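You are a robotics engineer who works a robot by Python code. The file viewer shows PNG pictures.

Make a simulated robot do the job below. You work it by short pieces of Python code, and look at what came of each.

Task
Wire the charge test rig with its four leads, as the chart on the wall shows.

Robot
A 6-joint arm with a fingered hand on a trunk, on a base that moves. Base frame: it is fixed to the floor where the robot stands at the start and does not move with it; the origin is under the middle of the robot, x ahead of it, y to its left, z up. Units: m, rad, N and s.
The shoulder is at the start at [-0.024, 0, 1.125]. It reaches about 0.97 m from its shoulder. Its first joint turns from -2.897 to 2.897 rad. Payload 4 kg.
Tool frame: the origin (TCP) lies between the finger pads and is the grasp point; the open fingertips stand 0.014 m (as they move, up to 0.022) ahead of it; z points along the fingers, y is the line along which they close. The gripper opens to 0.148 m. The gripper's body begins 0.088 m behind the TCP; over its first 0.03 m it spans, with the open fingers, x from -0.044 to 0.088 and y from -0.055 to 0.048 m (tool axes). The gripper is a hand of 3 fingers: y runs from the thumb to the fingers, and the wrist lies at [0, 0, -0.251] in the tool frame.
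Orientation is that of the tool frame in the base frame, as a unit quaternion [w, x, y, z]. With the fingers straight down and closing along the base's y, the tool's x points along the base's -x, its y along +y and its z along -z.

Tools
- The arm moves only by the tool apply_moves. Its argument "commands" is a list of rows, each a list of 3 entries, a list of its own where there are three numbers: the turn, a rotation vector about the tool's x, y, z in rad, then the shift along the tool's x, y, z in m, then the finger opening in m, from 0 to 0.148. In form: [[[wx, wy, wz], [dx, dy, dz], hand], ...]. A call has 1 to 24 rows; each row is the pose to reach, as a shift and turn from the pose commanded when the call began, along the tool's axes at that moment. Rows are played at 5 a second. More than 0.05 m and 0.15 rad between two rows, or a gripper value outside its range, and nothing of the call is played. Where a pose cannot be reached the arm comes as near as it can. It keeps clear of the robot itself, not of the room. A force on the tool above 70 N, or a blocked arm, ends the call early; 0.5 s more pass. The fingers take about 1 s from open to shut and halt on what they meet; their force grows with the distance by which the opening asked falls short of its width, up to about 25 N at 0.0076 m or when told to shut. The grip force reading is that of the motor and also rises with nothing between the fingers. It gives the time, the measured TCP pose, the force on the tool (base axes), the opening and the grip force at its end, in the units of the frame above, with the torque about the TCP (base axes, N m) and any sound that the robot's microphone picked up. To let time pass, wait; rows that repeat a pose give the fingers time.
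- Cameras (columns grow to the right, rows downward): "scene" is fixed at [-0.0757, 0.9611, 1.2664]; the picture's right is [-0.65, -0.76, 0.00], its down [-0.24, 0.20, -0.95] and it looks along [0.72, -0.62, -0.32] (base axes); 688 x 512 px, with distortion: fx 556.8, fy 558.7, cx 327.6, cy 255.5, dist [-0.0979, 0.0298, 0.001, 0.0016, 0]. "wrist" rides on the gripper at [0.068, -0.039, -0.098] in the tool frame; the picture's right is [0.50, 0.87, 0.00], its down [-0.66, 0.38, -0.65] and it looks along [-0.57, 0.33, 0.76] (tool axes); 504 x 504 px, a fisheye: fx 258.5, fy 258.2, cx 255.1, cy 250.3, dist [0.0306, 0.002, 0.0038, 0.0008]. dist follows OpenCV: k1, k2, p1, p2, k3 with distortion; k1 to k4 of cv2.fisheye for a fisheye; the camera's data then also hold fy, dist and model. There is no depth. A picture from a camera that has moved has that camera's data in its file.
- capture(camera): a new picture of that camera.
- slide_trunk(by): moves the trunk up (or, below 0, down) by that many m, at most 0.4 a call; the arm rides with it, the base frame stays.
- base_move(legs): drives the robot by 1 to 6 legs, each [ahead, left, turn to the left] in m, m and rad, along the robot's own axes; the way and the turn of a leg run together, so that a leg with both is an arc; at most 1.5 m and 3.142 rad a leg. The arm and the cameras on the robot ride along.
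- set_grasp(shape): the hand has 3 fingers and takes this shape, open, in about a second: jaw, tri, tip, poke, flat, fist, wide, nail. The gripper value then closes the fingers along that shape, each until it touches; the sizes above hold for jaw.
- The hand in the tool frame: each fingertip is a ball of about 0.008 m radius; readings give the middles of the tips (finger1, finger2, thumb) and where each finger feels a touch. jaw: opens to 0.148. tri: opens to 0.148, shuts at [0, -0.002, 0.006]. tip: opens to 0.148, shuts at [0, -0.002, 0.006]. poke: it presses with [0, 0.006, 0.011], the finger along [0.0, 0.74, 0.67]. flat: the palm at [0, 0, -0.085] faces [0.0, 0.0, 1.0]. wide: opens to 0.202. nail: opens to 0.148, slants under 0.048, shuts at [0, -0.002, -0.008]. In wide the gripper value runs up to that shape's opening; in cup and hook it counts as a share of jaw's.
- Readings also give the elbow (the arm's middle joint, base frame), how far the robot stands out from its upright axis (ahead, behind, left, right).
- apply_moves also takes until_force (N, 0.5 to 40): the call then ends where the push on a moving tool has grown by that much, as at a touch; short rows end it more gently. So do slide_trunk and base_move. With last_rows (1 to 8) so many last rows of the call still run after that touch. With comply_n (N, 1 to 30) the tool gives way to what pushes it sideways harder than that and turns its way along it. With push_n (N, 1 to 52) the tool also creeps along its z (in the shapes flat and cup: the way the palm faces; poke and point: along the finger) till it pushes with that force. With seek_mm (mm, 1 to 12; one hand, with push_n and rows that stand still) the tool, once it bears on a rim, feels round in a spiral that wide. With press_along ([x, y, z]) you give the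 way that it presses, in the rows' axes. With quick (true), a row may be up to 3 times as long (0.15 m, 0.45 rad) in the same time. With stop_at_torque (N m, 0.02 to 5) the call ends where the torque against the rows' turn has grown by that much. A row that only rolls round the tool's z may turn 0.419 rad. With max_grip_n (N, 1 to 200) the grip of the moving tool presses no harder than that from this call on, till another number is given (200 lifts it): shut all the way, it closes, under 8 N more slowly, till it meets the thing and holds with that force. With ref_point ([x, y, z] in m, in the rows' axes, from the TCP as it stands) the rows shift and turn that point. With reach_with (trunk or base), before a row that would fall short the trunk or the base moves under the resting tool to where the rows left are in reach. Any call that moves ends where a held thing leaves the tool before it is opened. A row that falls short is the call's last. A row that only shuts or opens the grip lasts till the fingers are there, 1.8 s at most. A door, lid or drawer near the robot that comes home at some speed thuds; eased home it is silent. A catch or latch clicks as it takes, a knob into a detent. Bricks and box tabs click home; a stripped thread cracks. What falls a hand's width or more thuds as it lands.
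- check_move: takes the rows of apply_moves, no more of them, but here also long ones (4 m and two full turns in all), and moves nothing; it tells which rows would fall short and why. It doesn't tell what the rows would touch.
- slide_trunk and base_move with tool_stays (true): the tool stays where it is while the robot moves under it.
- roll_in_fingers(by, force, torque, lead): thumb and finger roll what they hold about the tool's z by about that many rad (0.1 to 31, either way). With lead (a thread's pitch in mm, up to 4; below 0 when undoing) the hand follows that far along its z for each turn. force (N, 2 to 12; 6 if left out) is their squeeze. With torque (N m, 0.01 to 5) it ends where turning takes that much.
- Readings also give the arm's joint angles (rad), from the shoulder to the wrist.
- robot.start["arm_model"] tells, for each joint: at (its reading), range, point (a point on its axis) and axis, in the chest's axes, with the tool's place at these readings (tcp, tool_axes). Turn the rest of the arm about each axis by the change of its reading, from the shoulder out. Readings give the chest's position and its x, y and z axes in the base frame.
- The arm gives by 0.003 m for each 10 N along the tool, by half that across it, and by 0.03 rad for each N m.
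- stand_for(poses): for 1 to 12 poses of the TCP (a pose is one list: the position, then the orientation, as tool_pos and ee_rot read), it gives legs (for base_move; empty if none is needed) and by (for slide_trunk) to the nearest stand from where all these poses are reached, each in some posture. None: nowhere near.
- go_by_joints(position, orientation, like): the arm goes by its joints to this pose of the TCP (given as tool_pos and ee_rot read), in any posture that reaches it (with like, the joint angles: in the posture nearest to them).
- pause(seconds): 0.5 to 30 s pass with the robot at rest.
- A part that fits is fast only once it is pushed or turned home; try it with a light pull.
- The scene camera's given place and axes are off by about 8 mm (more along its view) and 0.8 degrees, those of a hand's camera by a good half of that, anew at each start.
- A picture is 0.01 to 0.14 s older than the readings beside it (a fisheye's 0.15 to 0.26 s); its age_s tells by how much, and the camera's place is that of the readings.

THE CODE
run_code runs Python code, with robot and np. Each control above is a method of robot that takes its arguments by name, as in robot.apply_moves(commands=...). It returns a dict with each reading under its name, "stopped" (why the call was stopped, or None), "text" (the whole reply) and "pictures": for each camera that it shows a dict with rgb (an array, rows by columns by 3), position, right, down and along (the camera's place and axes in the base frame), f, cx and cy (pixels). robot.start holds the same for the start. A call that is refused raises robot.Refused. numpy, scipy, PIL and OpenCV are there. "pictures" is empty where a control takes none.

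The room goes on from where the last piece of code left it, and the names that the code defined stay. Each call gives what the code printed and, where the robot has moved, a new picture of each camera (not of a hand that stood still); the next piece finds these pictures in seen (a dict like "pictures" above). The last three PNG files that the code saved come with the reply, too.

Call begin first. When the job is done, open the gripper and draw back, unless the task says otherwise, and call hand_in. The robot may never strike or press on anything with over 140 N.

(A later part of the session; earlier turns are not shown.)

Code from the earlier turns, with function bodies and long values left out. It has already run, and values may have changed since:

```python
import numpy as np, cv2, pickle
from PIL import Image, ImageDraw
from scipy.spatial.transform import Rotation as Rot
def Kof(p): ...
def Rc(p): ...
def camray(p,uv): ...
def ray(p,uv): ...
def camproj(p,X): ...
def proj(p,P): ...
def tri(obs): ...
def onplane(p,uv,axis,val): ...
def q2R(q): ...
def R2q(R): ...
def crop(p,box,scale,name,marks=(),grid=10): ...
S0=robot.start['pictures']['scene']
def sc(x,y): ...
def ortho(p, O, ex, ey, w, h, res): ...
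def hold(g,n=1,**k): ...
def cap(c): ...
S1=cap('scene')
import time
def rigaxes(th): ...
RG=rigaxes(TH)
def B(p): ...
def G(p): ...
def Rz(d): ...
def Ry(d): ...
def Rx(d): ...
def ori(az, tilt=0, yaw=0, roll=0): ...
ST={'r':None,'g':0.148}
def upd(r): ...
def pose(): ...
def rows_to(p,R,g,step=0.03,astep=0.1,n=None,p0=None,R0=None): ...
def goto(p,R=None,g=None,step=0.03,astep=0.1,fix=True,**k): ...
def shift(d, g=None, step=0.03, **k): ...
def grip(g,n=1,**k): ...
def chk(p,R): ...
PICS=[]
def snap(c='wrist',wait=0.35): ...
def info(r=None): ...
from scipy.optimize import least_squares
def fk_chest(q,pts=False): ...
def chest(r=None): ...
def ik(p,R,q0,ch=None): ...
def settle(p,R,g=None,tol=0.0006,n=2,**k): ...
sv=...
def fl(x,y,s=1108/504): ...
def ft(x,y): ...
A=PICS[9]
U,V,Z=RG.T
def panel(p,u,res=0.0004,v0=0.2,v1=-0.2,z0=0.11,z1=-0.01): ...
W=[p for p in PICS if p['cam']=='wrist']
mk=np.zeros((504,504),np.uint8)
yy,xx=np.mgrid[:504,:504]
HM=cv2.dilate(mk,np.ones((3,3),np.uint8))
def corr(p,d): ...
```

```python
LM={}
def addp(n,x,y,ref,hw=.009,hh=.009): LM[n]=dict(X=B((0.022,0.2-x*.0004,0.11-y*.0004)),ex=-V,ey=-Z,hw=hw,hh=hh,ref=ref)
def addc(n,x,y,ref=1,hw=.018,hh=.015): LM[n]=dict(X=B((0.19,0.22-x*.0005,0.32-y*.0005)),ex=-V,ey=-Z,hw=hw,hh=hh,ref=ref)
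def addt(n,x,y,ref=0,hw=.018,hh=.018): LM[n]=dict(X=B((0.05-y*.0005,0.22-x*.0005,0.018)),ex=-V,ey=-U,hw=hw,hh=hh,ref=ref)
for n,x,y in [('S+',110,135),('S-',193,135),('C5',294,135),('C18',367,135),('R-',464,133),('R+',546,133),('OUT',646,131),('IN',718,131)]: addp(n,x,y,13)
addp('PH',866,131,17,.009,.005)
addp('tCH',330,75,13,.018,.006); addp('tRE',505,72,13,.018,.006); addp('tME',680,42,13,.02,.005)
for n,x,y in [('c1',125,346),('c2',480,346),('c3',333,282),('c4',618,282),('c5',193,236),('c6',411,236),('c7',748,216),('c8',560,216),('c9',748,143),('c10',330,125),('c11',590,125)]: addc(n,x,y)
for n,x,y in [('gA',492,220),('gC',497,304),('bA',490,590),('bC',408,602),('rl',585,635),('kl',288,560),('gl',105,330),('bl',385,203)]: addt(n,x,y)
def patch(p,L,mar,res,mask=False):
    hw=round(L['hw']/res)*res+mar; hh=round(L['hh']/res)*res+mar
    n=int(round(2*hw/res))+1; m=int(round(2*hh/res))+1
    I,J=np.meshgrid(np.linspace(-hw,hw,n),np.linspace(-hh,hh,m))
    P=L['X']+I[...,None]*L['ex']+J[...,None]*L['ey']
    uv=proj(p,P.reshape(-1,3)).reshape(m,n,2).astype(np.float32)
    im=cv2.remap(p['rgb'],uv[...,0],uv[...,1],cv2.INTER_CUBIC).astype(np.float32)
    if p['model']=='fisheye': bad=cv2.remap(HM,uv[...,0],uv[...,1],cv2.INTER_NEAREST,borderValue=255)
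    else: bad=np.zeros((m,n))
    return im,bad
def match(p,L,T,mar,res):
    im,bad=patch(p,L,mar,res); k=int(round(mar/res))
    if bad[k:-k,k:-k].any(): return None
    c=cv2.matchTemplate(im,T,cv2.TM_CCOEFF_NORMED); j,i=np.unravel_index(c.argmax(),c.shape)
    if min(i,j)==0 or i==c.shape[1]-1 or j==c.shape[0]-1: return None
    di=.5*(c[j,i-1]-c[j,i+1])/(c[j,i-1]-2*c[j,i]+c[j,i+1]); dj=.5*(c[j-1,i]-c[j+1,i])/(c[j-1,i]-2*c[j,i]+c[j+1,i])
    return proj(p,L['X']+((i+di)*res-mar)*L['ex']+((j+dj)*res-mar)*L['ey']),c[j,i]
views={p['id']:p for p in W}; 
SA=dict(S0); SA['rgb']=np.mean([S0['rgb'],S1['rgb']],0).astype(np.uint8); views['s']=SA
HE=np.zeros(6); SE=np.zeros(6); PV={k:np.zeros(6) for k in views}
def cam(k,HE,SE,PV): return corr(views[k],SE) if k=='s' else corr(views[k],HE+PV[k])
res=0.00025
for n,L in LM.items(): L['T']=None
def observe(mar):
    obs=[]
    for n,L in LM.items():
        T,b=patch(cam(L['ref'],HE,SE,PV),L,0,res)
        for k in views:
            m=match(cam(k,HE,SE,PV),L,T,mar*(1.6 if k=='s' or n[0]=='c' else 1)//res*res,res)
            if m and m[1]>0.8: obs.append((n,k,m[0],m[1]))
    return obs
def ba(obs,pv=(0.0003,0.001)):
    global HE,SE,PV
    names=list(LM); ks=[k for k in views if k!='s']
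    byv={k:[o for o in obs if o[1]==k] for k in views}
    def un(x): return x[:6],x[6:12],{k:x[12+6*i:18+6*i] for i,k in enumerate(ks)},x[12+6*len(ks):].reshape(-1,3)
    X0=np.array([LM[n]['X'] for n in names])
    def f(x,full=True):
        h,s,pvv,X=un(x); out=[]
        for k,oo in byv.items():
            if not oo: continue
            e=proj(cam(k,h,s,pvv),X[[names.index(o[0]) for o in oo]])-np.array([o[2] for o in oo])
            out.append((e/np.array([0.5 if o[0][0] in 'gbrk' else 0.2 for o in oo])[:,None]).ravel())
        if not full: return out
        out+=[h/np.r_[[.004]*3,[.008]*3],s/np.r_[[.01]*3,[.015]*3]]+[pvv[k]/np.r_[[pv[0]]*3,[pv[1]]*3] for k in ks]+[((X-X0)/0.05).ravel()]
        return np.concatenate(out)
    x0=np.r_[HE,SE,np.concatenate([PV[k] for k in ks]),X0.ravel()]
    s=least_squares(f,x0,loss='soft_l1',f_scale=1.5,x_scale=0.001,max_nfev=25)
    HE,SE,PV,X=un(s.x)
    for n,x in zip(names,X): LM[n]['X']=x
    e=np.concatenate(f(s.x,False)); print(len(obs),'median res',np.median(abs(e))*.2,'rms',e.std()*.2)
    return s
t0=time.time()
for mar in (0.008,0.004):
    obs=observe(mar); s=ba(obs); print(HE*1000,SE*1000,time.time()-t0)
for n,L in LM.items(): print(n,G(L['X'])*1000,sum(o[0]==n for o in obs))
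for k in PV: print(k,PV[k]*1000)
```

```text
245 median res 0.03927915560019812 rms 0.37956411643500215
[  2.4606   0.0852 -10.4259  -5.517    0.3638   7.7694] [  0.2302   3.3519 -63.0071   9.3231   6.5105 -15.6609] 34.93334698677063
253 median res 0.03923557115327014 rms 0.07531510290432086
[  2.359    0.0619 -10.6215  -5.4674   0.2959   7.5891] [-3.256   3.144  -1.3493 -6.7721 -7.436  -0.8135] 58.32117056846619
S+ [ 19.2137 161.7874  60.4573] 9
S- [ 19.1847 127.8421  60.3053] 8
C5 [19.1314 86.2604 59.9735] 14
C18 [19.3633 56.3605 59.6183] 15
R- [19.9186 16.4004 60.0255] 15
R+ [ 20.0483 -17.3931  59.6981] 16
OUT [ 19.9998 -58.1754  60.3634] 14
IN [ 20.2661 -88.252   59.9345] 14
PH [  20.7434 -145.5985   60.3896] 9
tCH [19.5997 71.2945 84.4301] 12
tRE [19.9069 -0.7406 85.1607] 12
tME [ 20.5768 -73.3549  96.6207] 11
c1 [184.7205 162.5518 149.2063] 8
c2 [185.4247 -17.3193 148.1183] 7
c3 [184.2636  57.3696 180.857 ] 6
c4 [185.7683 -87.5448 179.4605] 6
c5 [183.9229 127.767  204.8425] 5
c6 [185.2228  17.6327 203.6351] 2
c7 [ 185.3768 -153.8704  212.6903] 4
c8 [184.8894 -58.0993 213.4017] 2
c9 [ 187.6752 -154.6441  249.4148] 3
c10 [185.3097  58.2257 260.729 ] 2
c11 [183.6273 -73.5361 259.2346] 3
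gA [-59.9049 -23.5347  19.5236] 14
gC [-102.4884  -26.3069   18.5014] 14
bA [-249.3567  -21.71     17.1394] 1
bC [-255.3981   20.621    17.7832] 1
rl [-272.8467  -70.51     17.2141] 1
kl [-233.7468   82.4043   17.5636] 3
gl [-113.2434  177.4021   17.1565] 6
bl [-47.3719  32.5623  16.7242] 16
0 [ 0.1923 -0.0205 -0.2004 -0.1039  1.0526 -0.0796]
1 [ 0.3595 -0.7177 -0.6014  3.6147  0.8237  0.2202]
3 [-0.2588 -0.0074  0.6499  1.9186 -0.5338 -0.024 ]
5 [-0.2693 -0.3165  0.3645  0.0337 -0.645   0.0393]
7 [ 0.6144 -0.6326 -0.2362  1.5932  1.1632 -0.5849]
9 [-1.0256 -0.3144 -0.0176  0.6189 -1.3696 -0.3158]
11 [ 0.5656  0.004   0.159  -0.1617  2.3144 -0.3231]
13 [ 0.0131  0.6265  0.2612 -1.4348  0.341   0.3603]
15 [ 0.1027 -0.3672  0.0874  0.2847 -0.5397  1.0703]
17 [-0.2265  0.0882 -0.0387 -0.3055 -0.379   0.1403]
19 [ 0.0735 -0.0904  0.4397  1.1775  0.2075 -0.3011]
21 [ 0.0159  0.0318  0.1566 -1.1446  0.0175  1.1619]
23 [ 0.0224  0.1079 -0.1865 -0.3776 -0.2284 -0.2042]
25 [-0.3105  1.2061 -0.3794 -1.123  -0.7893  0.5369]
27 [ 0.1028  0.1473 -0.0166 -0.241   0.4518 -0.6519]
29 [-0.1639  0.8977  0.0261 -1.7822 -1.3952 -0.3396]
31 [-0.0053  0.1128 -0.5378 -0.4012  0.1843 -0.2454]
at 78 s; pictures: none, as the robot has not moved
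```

```python
TH=0.202; OG=B((0.0198,0,0.015)); RG=rigaxes(TH); U,V,Z=RG.T
for n,L in LM.items():
    if n[0] not in 'gbrk' : L['ex']=-V
for n in list(LM)[:12]: print(n,G(LM[n]['X'])*1000)
def C(p):
    if p['model']!='fisheye': return corr(p,SE)
    return corr(p,HE+PV.get(p.get('id'),0))
p=PICS[13]; r=p['r']; tips=np.array(r['tool_pos'])+np.array(r['fingertips'])@q2R(r['ee_rot']).T
crop(p,(60,130,460,350),3.5,'a.png',marks=list(proj(corr(p,HE),tips))+list(proj(p,tips)),grid=20)
print(proj(corr(p,HE),tips),proj(p,tips))
avg=[]
for i in (7,9,11,13,15,17):
    q=C(PICS[i]); a=ortho(q,B((0,0.19,0.1)),-V,-Z,0.38,0.11,0.00025).astype(float)
    m=ortho(dict(q,rgb=HM),B((0,0.19,0.1)),-V,-Z,0.38,0.11,0.00025)<10
    avg.append((a*m[...,None],m))
a=(sum(x[0] for x in avg)/np.maximum(sum(x[1]*1. for x in avg),1)[...,None]).astype(np.uint8)
Image.fromarray(a).save('b.png')
```

```text
S+ [  0.2226 161.7883  45.4573]
S- [  0.0239 127.8436  45.3053]
C5 [-0.2372 86.2626 44.9735]
C18 [-0.1549 56.362  44.6183]
R- [ 0.2006 16.3996 45.0255]
R+ [  0.1614 -17.3941  44.6981]
OUT [ -0.091  -58.1756  45.3634]
IN [  0.0248 -88.2532  44.9345]
PH [   0.2154 -145.6014   45.3896]
tCH [ 0.1562 71.2946 69.4301]
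tRE [ 0.1032 -0.7412 70.1607]
tME [  0.41   -73.3578  81.6207]
[[395.78   171.4816]
 [256.1772 318.5817]
 [112.8871 173.5365]] [[411.4201 168.5342]
 [258.9765 323.8979]
 [106.749  167.413 ]]
at 78 s; pictures: a.png, b.png
```

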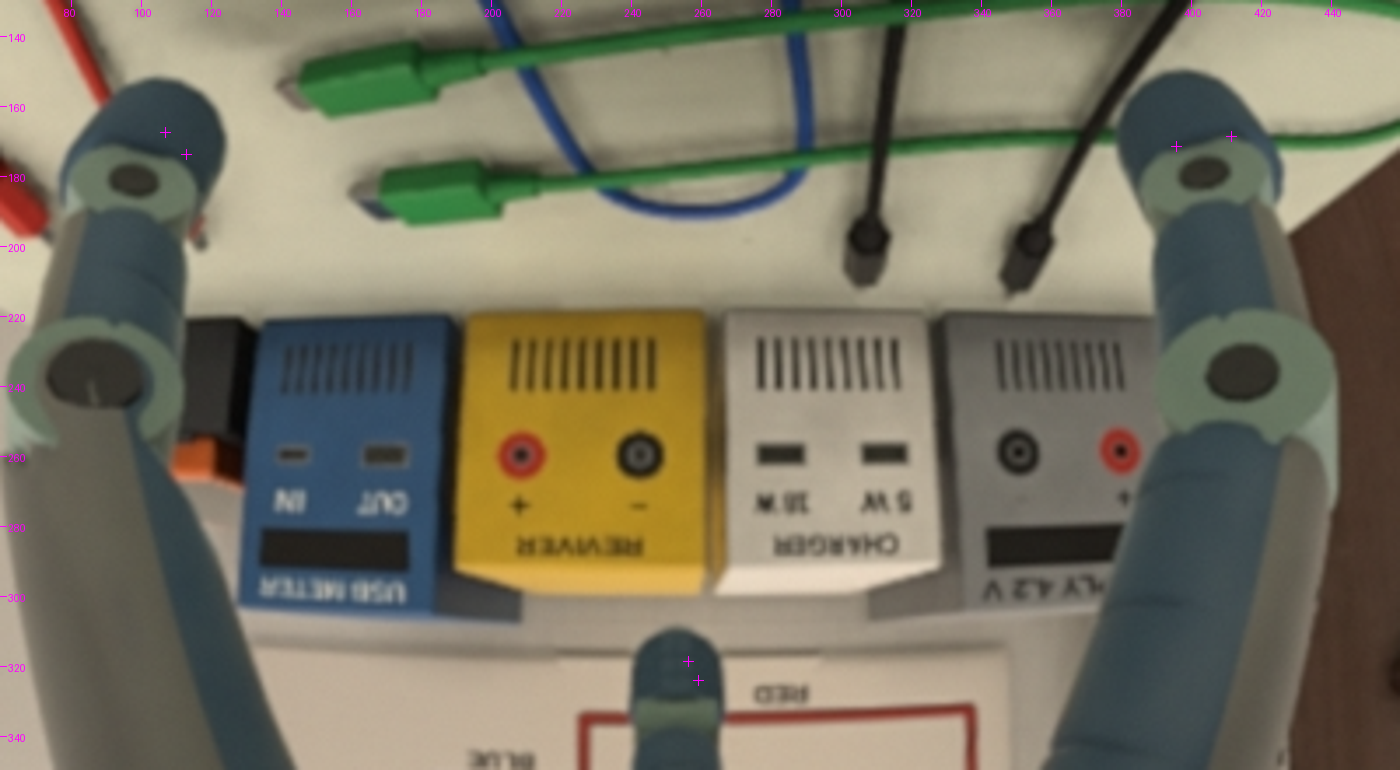

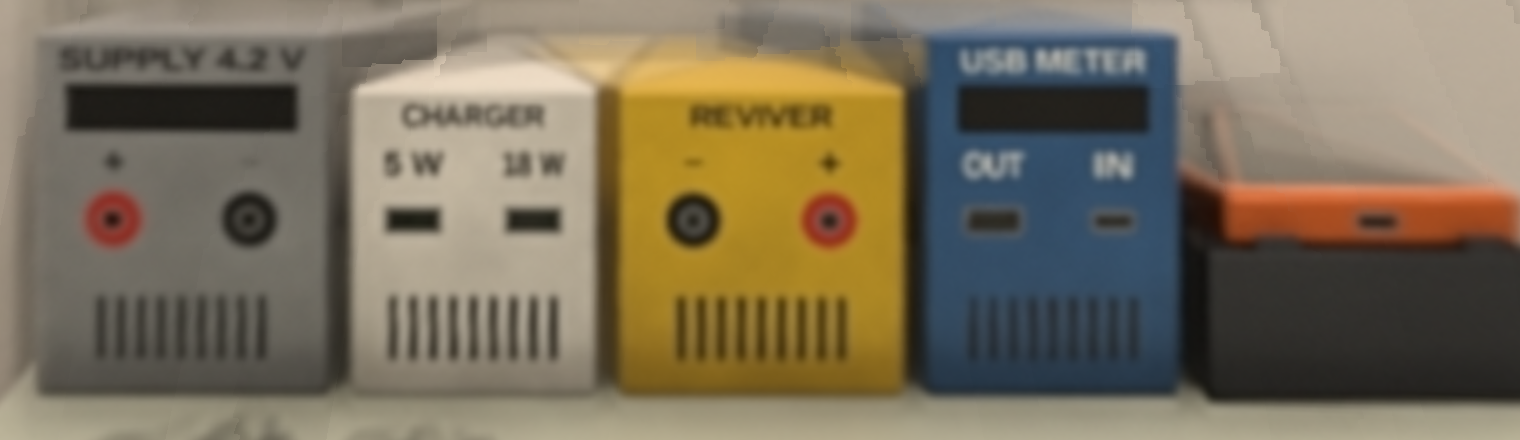

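```python
r=goto(B((-0.15,0,0.10)),ori(150,20),g=0.03)
sv=[((-0.06,0.09,0.05),ori(150,30)),
    ((-0.05,-0.08,0.05),ori(150,30)),
    ((-0.10,0.03,0.05),ori(150,35,70)),
    ((-0.10,0.0,0.07),ori(150,20,0)),
    ((-0.21,0.0,0.05),ori(150,25,0)),
    ]
ids=[]
for P,R in sv:
    t=chk(B(P),R).split('\n')[0]
    if 'every' not in t: print(t); continue
    r=goto(B(P),R); 
    if r['stopped']: break
    r=upd(robot.pause(seconds=0.5))
    print(len(PICS),(G(r['tool_pos'])-P)*1000,r['joint angles']); p=snap(); ids.append(p['id']); s=snap('scene',0)
def mont(ids,name,box=(60,0,444,300),s=2,nc=2):
    ims=[np.array(Image.fromarray(PICS[i]['rgb']).crop(box).resize(((box[2]-box[0])*s,(box[3]-box[1])*s),Image.BICUBIC))[::-1,::-1] for i in ids]
    while len(ims)%nc: ims.append(ims[0]*0)
    Image.fromarray(np.vstack([np.hstack(ims[i:i+nc]) for i in range(0,len(ims),nc)])).save(name)
mont([ids[i] for i in (0,1,2,-1)],'a.png')
```

```text
33 [-1.6017 -2.4359  0.2   ] [-0.241, 0.262, 0.0, 1.635, -0.311, 0.534, -0.607]
off by 0.0035726599724098776 0.005812867603766083 []
35 [ 0.5633  2.6707 -0.7   ] [0.11, 0.262, 0.0, 1.634, 0.173, 0.497, -1.286]
37 [-1.1939 -1.1871  0.1   ] [0.157, 0.347, 0.0, 1.522, 0.742, 1.056, -2.815]
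39 [ 1.3244  0.7367 -1.1   ] [-0.059, 0.192, 0.0, 1.627, -0.042, 0.745, -0.976]
41 [-0.6816  0.0954  0.4   ] [-0.072, -0.089, 0.0, 2.124, -0.089, 0.442, -0.918]
at 92 s; pictures: scene, wrist, a.png
```

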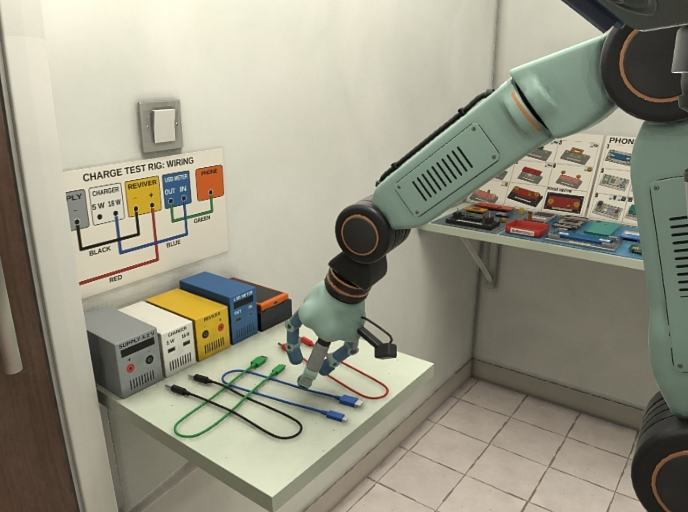

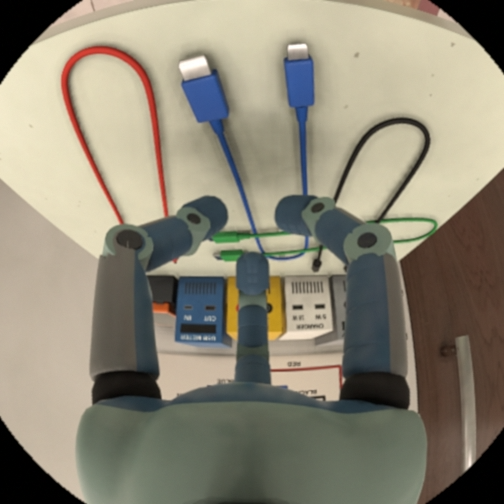

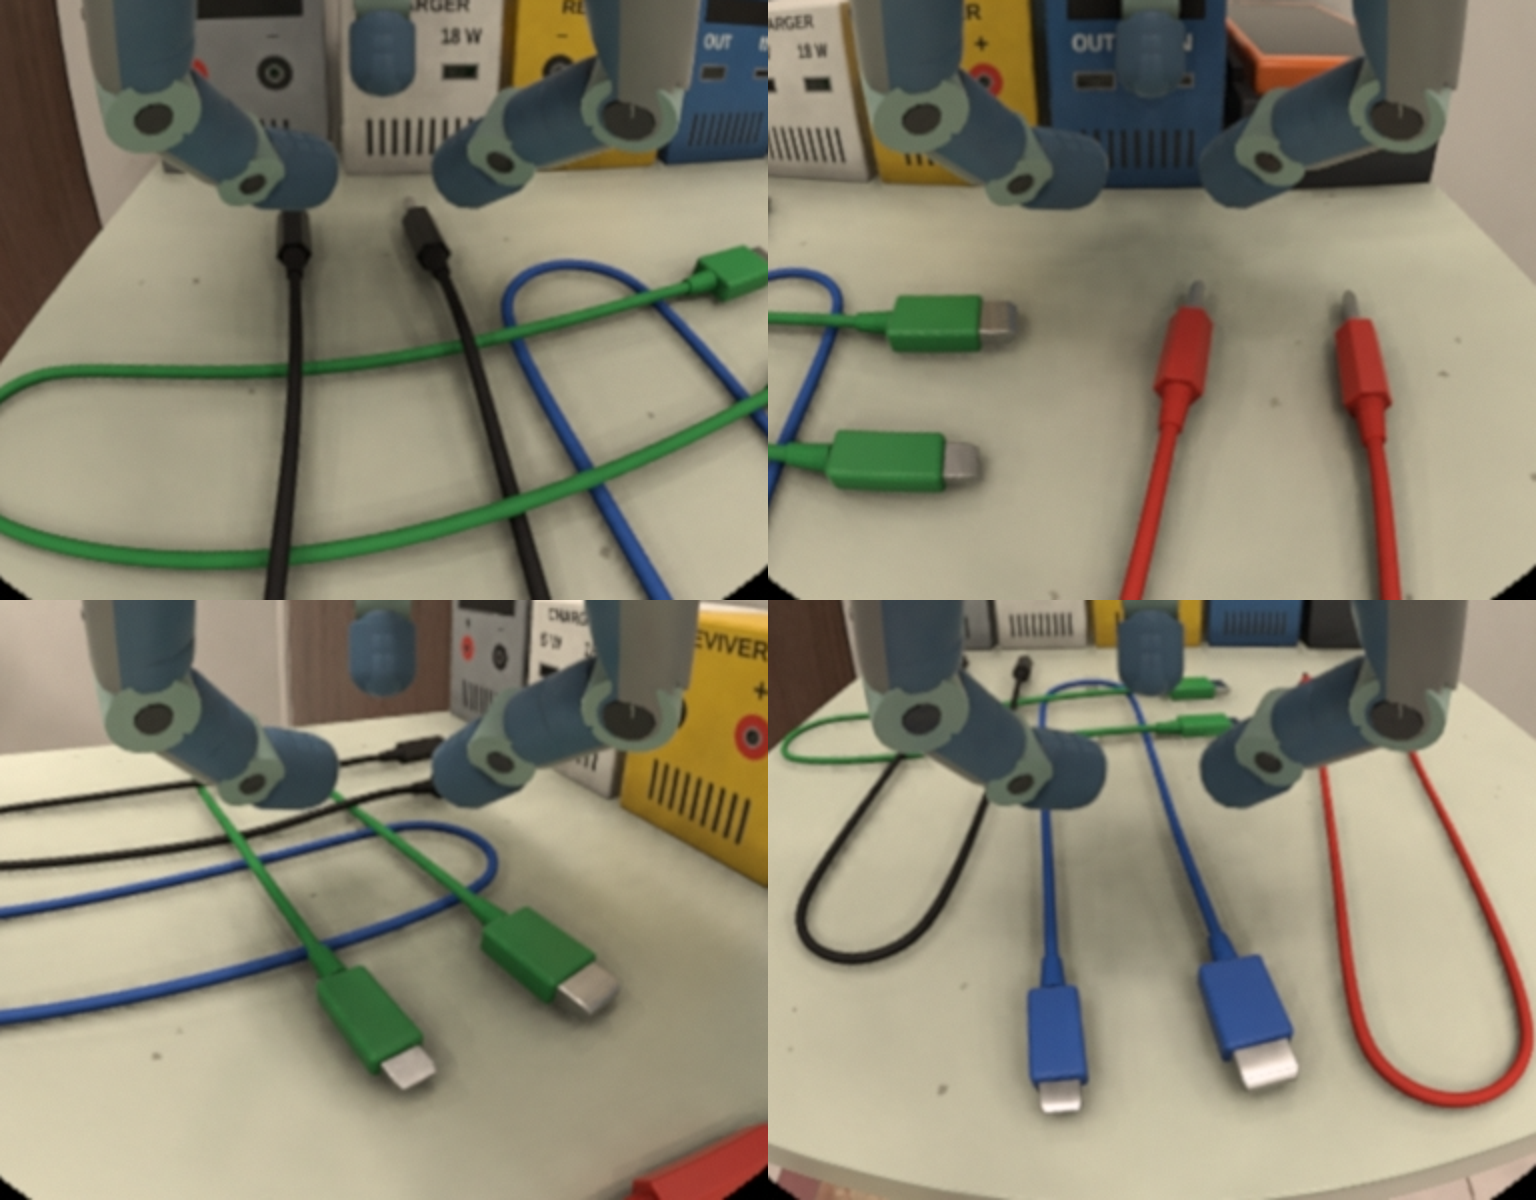

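```python
def top(p,c,z,half=0.03,res=0.0001,yaw=0,grid=True):
    Rr=RG@Rz(yaw); u,v=Rr[:,0],Rr[:,1]
    a=ortho(p,B((c[0],c[1],z))+half*u+half*v,-v,-u,2*half,2*half,res)
    im=Image.fromarray(a); d=ImageDraw.Draw(im)
    if grid:
        n=int(half*1000)//5*5
        for k in range(-n,n+1,5):
            x=(half-k/1000)/res
            d.line([(x,0),(x,8)],fill=(255,0,255)); d.line([(0,x),(8,x)],fill=(255,0,255))
            if k%10==0: d.text((x-6,9),str(k),fill=(255,0,255)); d.text((10,x-5),str(k),fill=(255,0,255))
    return np.array(im)
def cat(ims,name,nc=3):
    ims=list(ims)
    while len(ims)%nc: ims.append(ims[0]*0)
    Image.fromarray(np.vstack([np.hstack(ims[i:i+nc]) for i in range(0,len(ims),nc)])).save(name)
cat([top(C(PICS[41]),(-0.27,-0.02),0.008,.025),top(C(PICS[41]),(-0.275,0.021),0.007,.025),top(C(PICS[35]),(-0.088,-0.09),0.008,.025),
     top(C(PICS[37]),(-0.08,-0.024),0.008,.025),top(C(PICS[37]),(-0.122,-0.026),0.007,.025),top(C(PICS[39]),(-0.088,-0.09),0.008,.025)],'a.png')
```

```text
at 92 s; pictures: a.png
```

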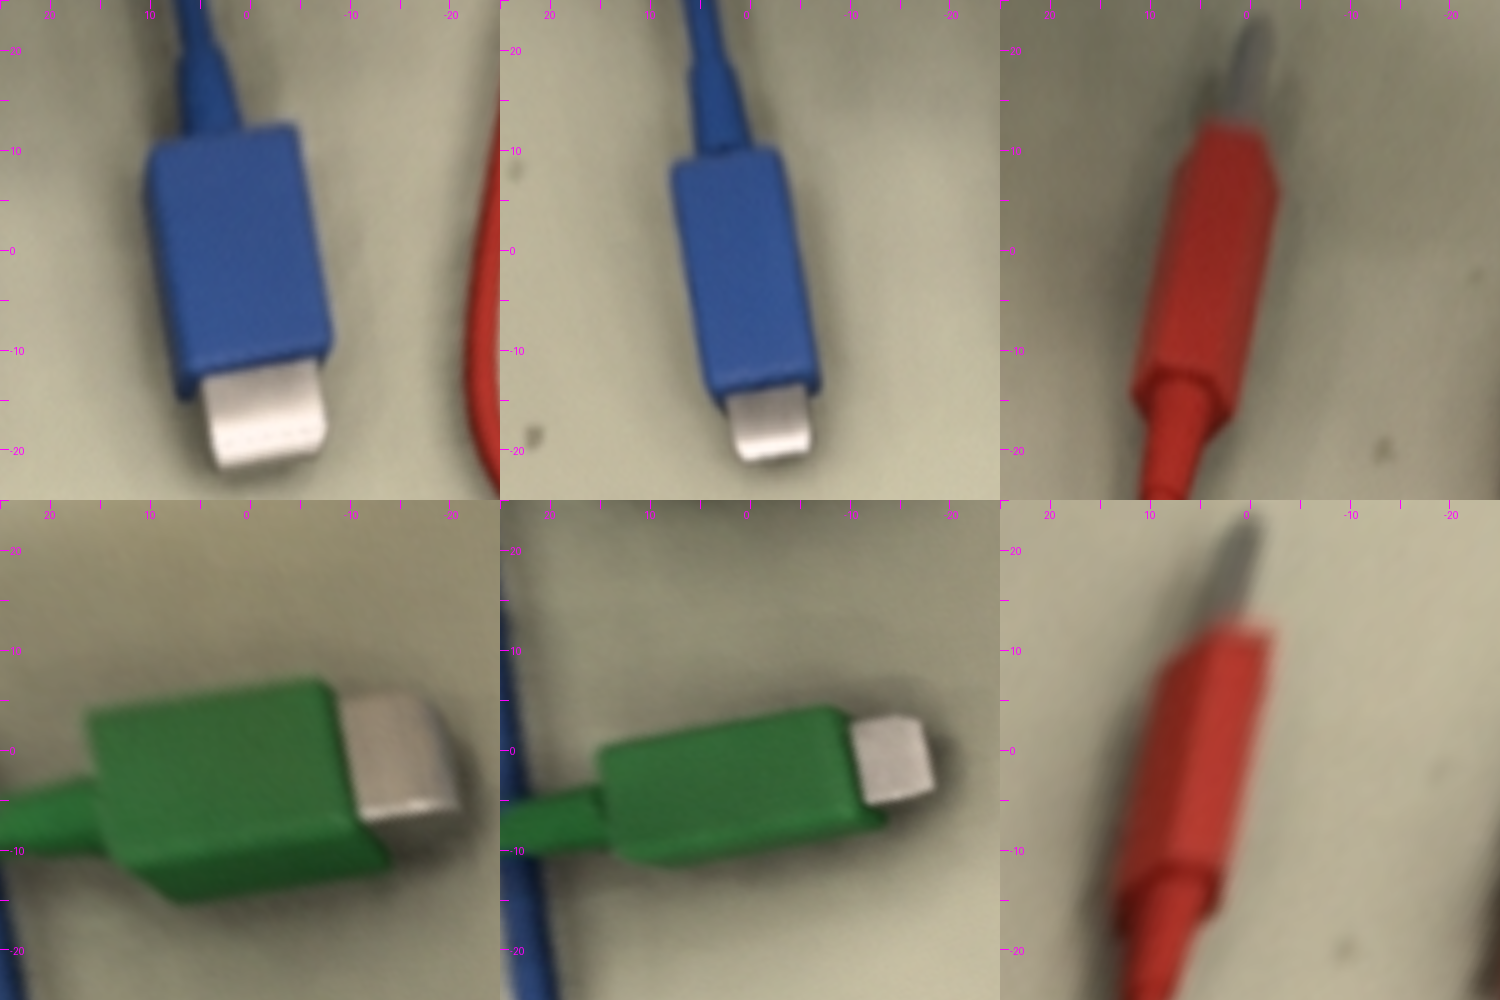

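```python
def toolcam(p,he=None):
    # camera of the wrist in the tool frame
    q=dict(p); r=np.array([0.5,0.866025,0]); 
    R=q2R(p['r']['ee_rot']); t=np.array(p['r']['tool_pos'])
    q['position']=R.T@(p['position']-t)
    for k in('right','down','along'): q[k]=R.T@p[k]
    return q
W=[p for p in PICS if p['cam']=='wrist']
tc=[toolcam(p) for p in W]
TC=dict(tc[0])
for k in ('position','right','down','along'): TC[k]=np.mean([t[k] for t in tc],0); print(k,TC[k],np.std([t[k] for t in tc],0))
TCc=corr(TC,HE); print(TCc['position'])
for name,pts in (('open',[(87.5,236.3),(98,181.3)]),('.03',[(129,239),(194,217)]),('nail.03',[(104,237),(172,212)]),('.012',[(143,235),(213,221)])):
    print(name,[onplane(TCc,q,0,0.008)*1000 for q in pts], onplane(TCc,(126,388),0,0.0)*1000)
crop(PICS[41],(70,170,430,420),4,'a.png',marks=proj(TCc,np.array(PICS[41]['r']['fingertips'])),grid=20)
print(PICS[41]['r']['fingertips'])
crop(PICS[42],(270,260,420,410),8,'b.png')
```

```text
position [ 0.0678 -0.0404 -0.0982] [0.0009 0.001  0.0008]
right [0.5002 0.8659 0.0002] [0.001  0.0006 0.0014]
down [-0.655   0.3785 -0.654 ] [0.0009 0.0012 0.0011]
along [-0.5664  0.327   0.7565] [0.001  0.0014 0.0009]
[ 0.075  -0.0418 -0.1063]
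open [array([  8.    , -67.2618, -46.7554]), array([  8.    , -78.8751, -16.3638])] [  0.     -39.1107 -86.6448]
.03 [array([  8.    , -54.    , -40.3489]), array([  8.    , -33.9784, -12.8398])] [  0.     -39.1107 -86.6448]
nail.03 [array([  8.    , -62.1434, -44.0907]), array([  8.    , -43.7273, -15.8312])] [  0.     -39.1107 -86.6448]
.012 [array([  8.    , -50.1436, -35.7258]), array([  8.    , -25.1173,  -9.8243])] [  0.     -39.1107 -86.6448]
[[0.0192, 0.0109, 0.006], [-0.0201, 0.0106, 0.0059], [-0.0007, -0.0239, 0.0063]]
at 92 s; pictures: a.png, b.png
```

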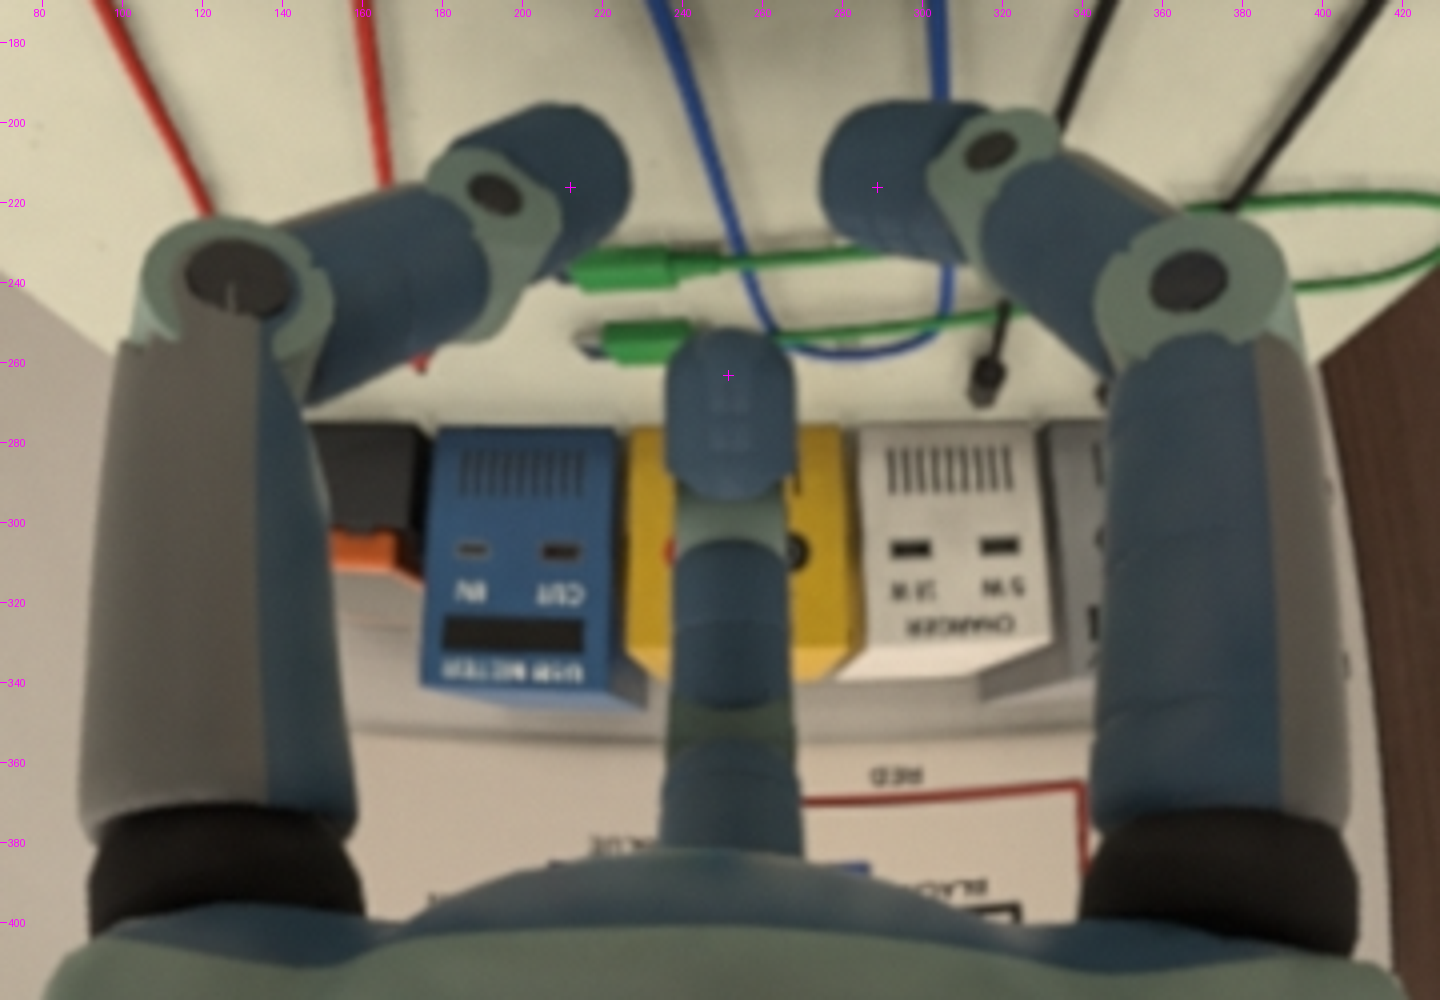

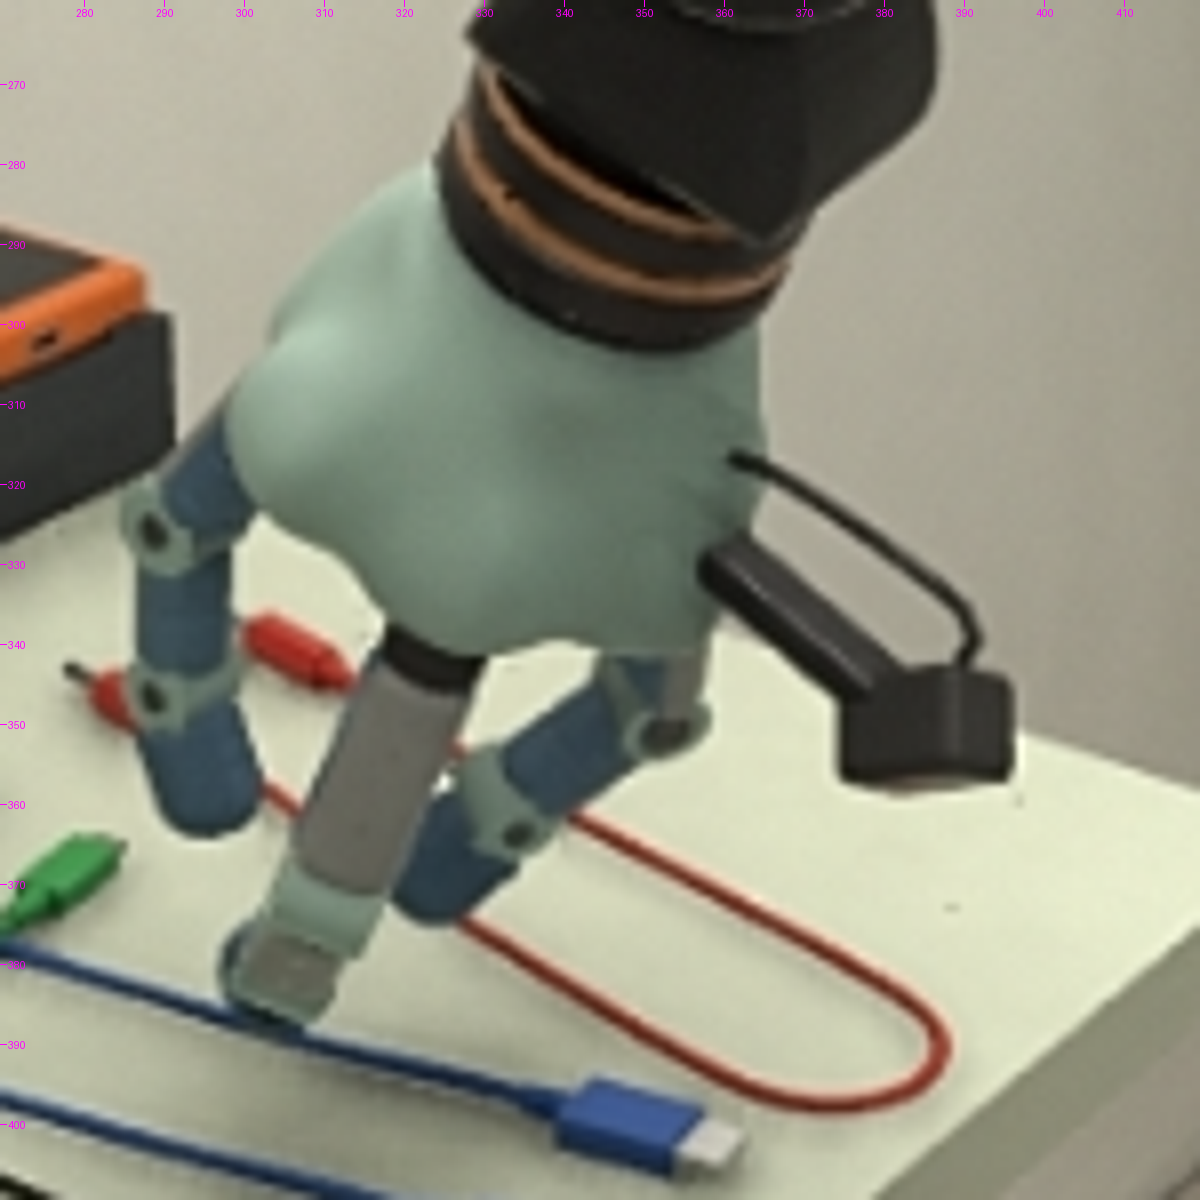

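```python
for p,t in zip(W,tc): print(p['id'],(t['position']-TC['position'])@Rc(TC)*1000, PV.get(p['id'],np.zeros(6))[:3]*1000)
r=robot.capture(camera='wrist'); print([k for k in r if k!='pictures'], r['text'])
r=goto(B((-0.15,-0.03,0.12)),ori(150,20),g=0.03)
R=ori(30,50); P=B((-0.11,-0.087,0.08))
print(ik(P,R,ST['r']['joint angles']), ik(P,ori(-90,50),ST['r']['joint angles']))
for sh in ('jaw','tip'):
    upd(robot.set_grasp(shape=sh))
    for g in (0.03,0.024,0.018,0.014,0.018):
        r=grip(g,4); f=np.array(r['fingertips'])*1000
        print(sh,g,r['gripper_width'],np.hypot(f[:,0],f[:,1]).round(1),f[:,2])
```

```text
0 [ 0.0811 -1.0219 -1.0374] [ 0.1923 -0.0205 -0.2004]
1 [-1.0258  0.9807  1.2627] [ 0.3595 -0.7177 -0.6014]
3 [ 0.6603 -0.487  -0.1739] [-0.2588 -0.0074  0.6499]
5 [0.3944 0.8472 0.5057] [-0.2693 -0.3165  0.3645]
7 [-2.4401  0.4674  0.0186] [ 0.6144 -0.6326 -0.2362]
9 [-1.5231  0.0997 -1.1976] [-1.0256 -0.3144 -0.0176]
11 [-1.6132  0.4321  0.5257] [0.5656 0.004  0.159 ]
13 [-1.3344 -0.722  -0.5358] [0.0131 0.6265 0.2612]
15 [ 0.7706  0.2847 -1.3956] [ 0.1027 -0.3672  0.0874]
17 [ 1.4753 -0.2886  0.6216] [-0.2265  0.0882 -0.0387]
19 [-0.9255 -0.1    -1.4061] [ 0.0735 -0.0904  0.4397]
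21 [ 0.1313  0.3616 -0.0247] [0.0159 0.0318 0.1566]
23 [-0.4502  0.0012  0.8285] [ 0.0224  0.1079 -0.1865]
25 [ 1.3641 -1.9187  1.3495] [-0.3105  1.2061 -0.3794]
27 [-0.1914 -0.6833  0.7564] [ 0.1028  0.1473 -0.0166]
29 [1.7444 0.2222 1.269 ] [-0.1639  0.8977  0.0261]
31 [0.8673 0.0842 0.7115] [-0.0053  0.1128 -0.5378]
33 [ 1.0315  0.8662 -0.1984] [0. 0. 0.]
35 [-0.8507  0.5996 -0.3708] [0. 0. 0.]
37 [ 1.119   0.9197 -0.5436] [0. 0. 0.]
39 [-0.0714  0.7033 -0.1676] [0. 0. 0.]
41 [ 0.7867 -1.6484 -0.7979] [0. 0. 0.]
['stopped', 'text', 'taken'] taken
(array([ 0.1757,  0.0231,  0.    ,  2.0993,  1.9929,  0.1806, -1.0389]), np.float64(3.901299141288771e-10)) (array([ 0.1754,  0.023 ,  0.    ,  2.0997, -1.1466, -0.1804, -2.0881]), np.float64(1.1696571675996865e-15))
jaw 0.03 0.0301 [22.9 23.5 22.9] [5.8 5.7 6.2]
jaw 0.024 0.0226 [19.4 20.1 19.6] [5.9 5.8 6.4]
jaw 0.018 0.0177 [16.1 15.5 17.7] [6.4 6.4 6. ]
jaw 0.014 0.0133 [14.4 15.  15.4] [5.1 5.4 6. ]
jaw 0.018 0.0175 [17.2 16.9 18. ] [5.9 6.1 6.1]
tip 0.03 0.0294 [22.6 23.9 22.5] [5.6 6.5 6.1]
tip 0.024 0.0239 [19.4 19.9 19.9] [5.  6.2 6. ]
tip 0.018 0.0169 [16.4 16.  16.2] [6.1 6.6 5.8]
tip 0.014 0.0148 [14.9 15.6 15.2] [5.8 6.2 5.5]
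tip 0.018 0.0186 [17.9 16.6 17. ] [5.9 6.  5.8]
at 111 s; pictures: scene, wrist
```

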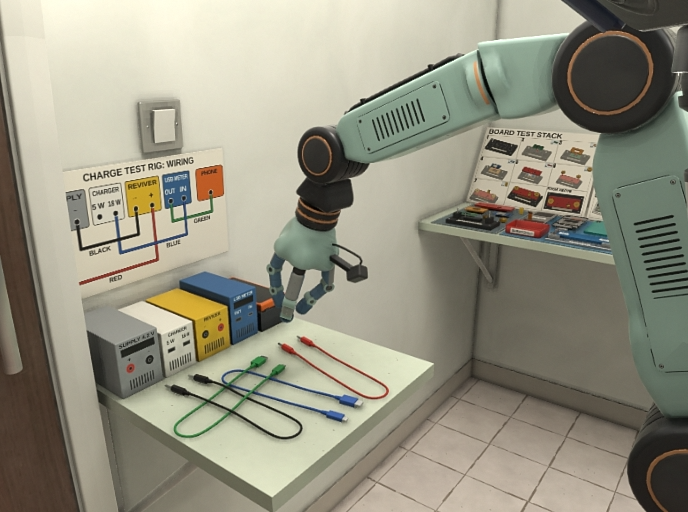

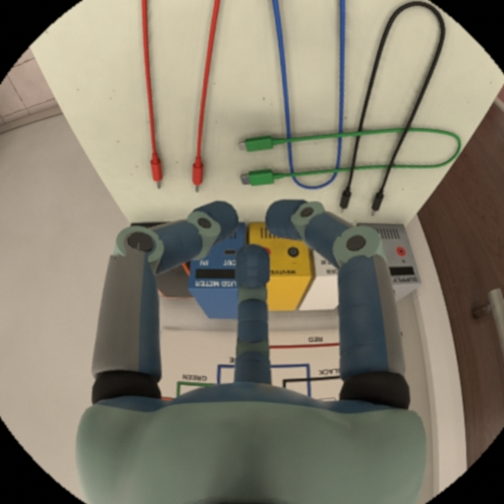

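```python
def chest_at(bx,by,hd,z):
    f=(1.129-z)/0.1995; pit=0.1326+f*0.0957; off=-0.0545-f*0.005
    Rb=rigaxes(hd); return np.array([bx,by,z])+Rb@[off,0,0], Rb@Ry(-np.degrees(pit))
print(chest_at(0.0591,0.3993,0.196,0.9295),chest())
q0=[0,0.2,0,1.7,0,0.5,1.0]
for back,side,z in [(0,0,0.86),(0.08,0,0.86),(0.15,0,0.86),(0.12,-0.1,0.86)]:
    b=np.array([0.0591,0.3993,0])-back*U+side*V; ch=chest_at(b[0],b[1],0.196,z); print(back,side,z)
    for P,R in [((-0.01,0.16,0.05),ori(30,50)),((-0.01,0.0,0.05),ori(30,50)),((-0.01,-0.146,0.05),ori(30,50)),((-0.09,-0.09,0.015),ori(30,50,-10)),((-0.06,0.07,0.015),ori(30,50,5)),((-0.12,-0.03,0.015),ori(30,50,-80)),((-0.27,0,0.015),ori(30,50,-171))]:
        q,e=ik(B(P),R,q0,ch); print('  ',P,q.round(2),round(e,4))
```

```text
(array([0.0007, 0.3877, 0.9295]), array([[ 0.9554, -0.1947, -0.222 ],
       [ 0.1897,  0.9809, -0.0441],
       [ 0.2263,  0.    ,  0.9741]])) (array([0.0008, 0.3888, 0.9295]), array([[ 0.9563, -0.1902,  0.2221],
       [ 0.1852,  0.9817,  0.043 ],
       [-0.2263,  0.    ,  0.9741]]))
0 0 0.86
   (-0.01, 0.16, 0.05) [-0.34  0.75  0.    1.61 -0.77  0.27  2.07] 0.0
   (-0.01, 0.0, 0.05) [-0.05  0.69  0.    1.73 -0.2   0.11  1.27] 0.0
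   (-0.01, -0.146, 0.05) [ 0.23  0.72  0.    1.67 -2.4  -0.2   3.27] 0.0
   (-0.09, -0.09, 0.015) [ 0.08  0.57  0.    2.04  0.81 -0.12  0.29] 0.0
   (-0.06, 0.07, 0.015) [-0.16  0.64  0.    1.93  0.51 -0.05  0.61] 0.0
   (-0.12, -0.03, 0.015) [-0.32  0.91  0.    1.45 -0.83  1.29  3.09] 0.0
   (-0.27, 0, 0.015) [-0.09  1.05  0.    1.21 -0.05  2.01  4.1 ] 0.0
0.08 0 0.86
   (-0.01, 0.16, 0.05) [-0.3   0.96  0.    1.26 -0.46  0.38  1.73] 0.0
   (-0.01, 0.0, 0.05) [-0.04  0.89  0.    1.39 -0.08  0.25  1.15] 0.0
   (-0.01, -0.146, 0.05) [0.2  0.92 0.   1.33 0.4  0.31 0.5 ] 0.0
   (-0.09, -0.09, 0.015) [ 0.06  0.75  0.    1.76  1.87 -0.1  -0.77] 0.0
   (-0.06, 0.07, 0.015) [-0.14  0.82  0.    1.63 -0.11  0.08  1.22] 0.0
   (-0.12, -0.03, 0.015) [-0.28  1.14  0.    1.03 -0.81  1.4   2.92] 0.0
   (-0.27, 0, 0.015) [-0.08  1.39  0.    0.55 -0.08  2.33  4.06] 0.0
0.15 0 0.86
   (-0.01, 0.16, 0.05) [-0.27  1.2   0.    0.8  -0.28  0.56  1.51] 0.0
   (-0.01, 0.0, 0.05) [-0.04  1.11  0.    1.   -0.04  0.43  1.11] 0.0
   (-0.01, -0.146, 0.05) [0.18 1.15 0.   0.91 0.23 0.49 0.69] 0.0
   (-0.09, -0.09, 0.015) [ 0.06  0.91  0.    1.46 -0.56  0.18  1.66] 0.0
   (-0.06, 0.07, 0.015) [-0.13  0.99  0.    1.31 -0.    0.22  1.09] 0.0
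   (-0.12, -0.03, 0.015) [-0.26  1.55  0.    0.21 -0.81  1.66  2.61] 0.0055
   (-0.27, 0, 0.015) [-0.07  1.55  0.    0.21 -0.1   2.44  4.03] 0.0531
0.12 -0.1 0.86
   (-0.01, 0.16, 0.05) [-0.42  1.22  0.    0.74 -0.39  0.65  1.71] 0.0
   (-0.01, 0.0, 0.05) [-0.19  1.04  0.    1.12 -0.28  0.4   1.46] 0.0
   (-0.01, -0.146, 0.05) [0.03 1.01 0.   1.18 0.07 0.34 0.95] 0.0
   (-0.09, -0.09, 0.015) [-0.12  0.84  0.    1.59 -1.01  0.23  2.25] 0.0
   (-0.06, 0.07, 0.015) [-0.3   0.96  0.    1.36 -0.42  0.24  1.64] 0.0
   (-0.12, -0.03, 0.015) [-0.4   1.53  0.    0.21 -0.77  1.76  2.7 ] 0.0082
   (-0.27, 0, 0.015) [-0.2   1.54  0.    0.21  0.1   2.46  4.25] 0.0385
at 111 s; pictures: none, as the robot has not moved
```

```python
def chest_at(bx,by,hd,z):
    f=(1.129-z)/0.1995; pit=0.1326+f*0.0957; off=-0.0545-f*0.005
    Rb=rigaxes(hd); return np.array([bx,by,z])+Rb@[off,0,0], Rb@Ry(np.degrees(pit))
for back,side,z,q5 in [(0.08,0,0.86,.5),(0.15,0,0.86,.5),(0,0,1.165,-.5),(0,-0.1,1.165,-.5)]:
    b=np.array([0.0591,0.3993,0])-back*U+side*V; ch=chest_at(b[0],b[1],0.196,z); print(back,side,z)
    q0=[0,0.2,0,1.7,0,q5,1.0]
    for P,R in [((-0.01,0.16,0.05),ori(30,50)),((-0.01,0.0,0.05),ori(30,50)),((-0.01,-0.146,0.05),ori(30,50)),((-0.09,-0.09,0.015),ori(30,50,-10)),((-0.06,0.07,0.015),ori(30,50,5)),((-0.12,-0.03,0.015),ori(30,50,-80)),((-0.27,0,0.015),ori(30,50,-171))]:
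        q,e=ik(B(P),R,q0,ch); print('  ',P,q.round(2),round(e,4))
```

```text
0.08 0 0.86
   (-0.01, 0.16, 0.05) [-0.35  0.45  0.    1.23 -0.74  0.46  1.88] 0.0
   (-0.01, 0.0, 0.05) [-0.05  0.35  0.    1.37 -0.14  0.29  1.19] 0.0
   (-0.01, -0.146, 0.05) [0.23 0.4  0.   1.31 0.62 0.38 0.36] 0.0
   (-0.09, -0.09, 0.015) [ 0.07  0.2   0.    1.74 -0.74  0.09  1.86] 0.0
   (-0.06, 0.07, 0.015) [-0.16  0.28  0.    1.61 -0.57  0.14  1.63] 0.0
   (-0.12, -0.03, 0.015) [-0.31  0.62  0.    1.   -0.95  1.49  2.94] 0.0
   (-0.27, 0, 0.015) [-0.09  0.87  0.    0.5  -0.11  2.38  4.07] 0.0
0.15 0 0.86
   (-0.01, 0.16, 0.05) [-0.31  0.69  0.    0.76 -0.48  0.62  1.58] 0.0
   (-0.01, 0.0, 0.05) [-0.04  0.58  0.    0.97 -0.08  0.46  1.13] 0.0
   (-0.01, -0.146, 0.05) [0.21 0.63 0.   0.88 0.38 0.54 0.63] 0.0
   (-0.09, -0.09, 0.015) [ 0.06  0.37  0.    1.45 -0.36  0.21  1.48] 0.0
   (-0.06, 0.07, 0.015) [-0.14  0.46  0.    1.29 -0.22  0.26  1.26] 0.0
   (-0.12, -0.03, 0.015) [-0.28  1.02  0.    0.21 -0.95  1.68  2.61] 0.0077
   (-0.27, 0, 0.015) [-0.08  1.    0.    0.21 -0.14  2.46  4.04] 0.0559
0 0 1.165
   (-0.01, 0.16, 0.05) [-0.35  0.91  0.    1.68  0.64 -0.49  0.66] 0.0
   (-0.01, 0.0, 0.05) [-0.05  0.86  0.    1.8   0.07 -0.51  1.01] 0.0
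   (-0.01, -0.146, 0.05) [ 0.24  0.88  0.    1.74 -0.44 -0.5   1.3 ] 0.0
   (-0.09, -0.09, 0.015) [ 0.08  0.88  0.    2.03  0.09 -0.75  1.04] 0.0
   (-0.06, 0.07, 0.015) [-0.17  0.9   0.    1.92  0.11 -0.67  0.99] 0.0
   (-0.12, -0.03, 0.015) [-0.32  1.06  0.    1.44  2.05 -1.07  0.44] 0.0
   (-0.27, 0, 0.015) [-0.09  1.14  0.    1.21  3.08 -1.55  1.01] 0.0
0 -0.1 1.165
   (-0.01, 0.16, 0.05) [-0.52  0.98  0.    1.5   1.04 -0.49  0.36] 0.0
   (-0.01, 0.0, 0.05) [-0.24  0.88  0.    1.75  0.42 -0.5   0.8 ] 0.0
   (-0.01, -0.146, 0.05) [ 0.04  0.86  0.    1.8  -0.09 -0.51  1.09] 0.0
   (-0.09, -0.09, 0.015) [-0.15  0.88  0.    2.02  0.38 -0.75  0.96] 0.0
   (-0.06, 0.07, 0.015) [-0.37  0.93  0.    1.82  0.41 -0.62  0.85] 0.0
   (-0.12, -0.03, 0.015) [-0.47  1.14  0.    1.25  2.19 -1.22  0.39] 0.0
   (-0.27, 0, 0.015) [-0.24  1.18  0.    1.12  3.18 -1.6   1.12] 0.0
at 111 s; pictures: none, as the robot has not moved
```

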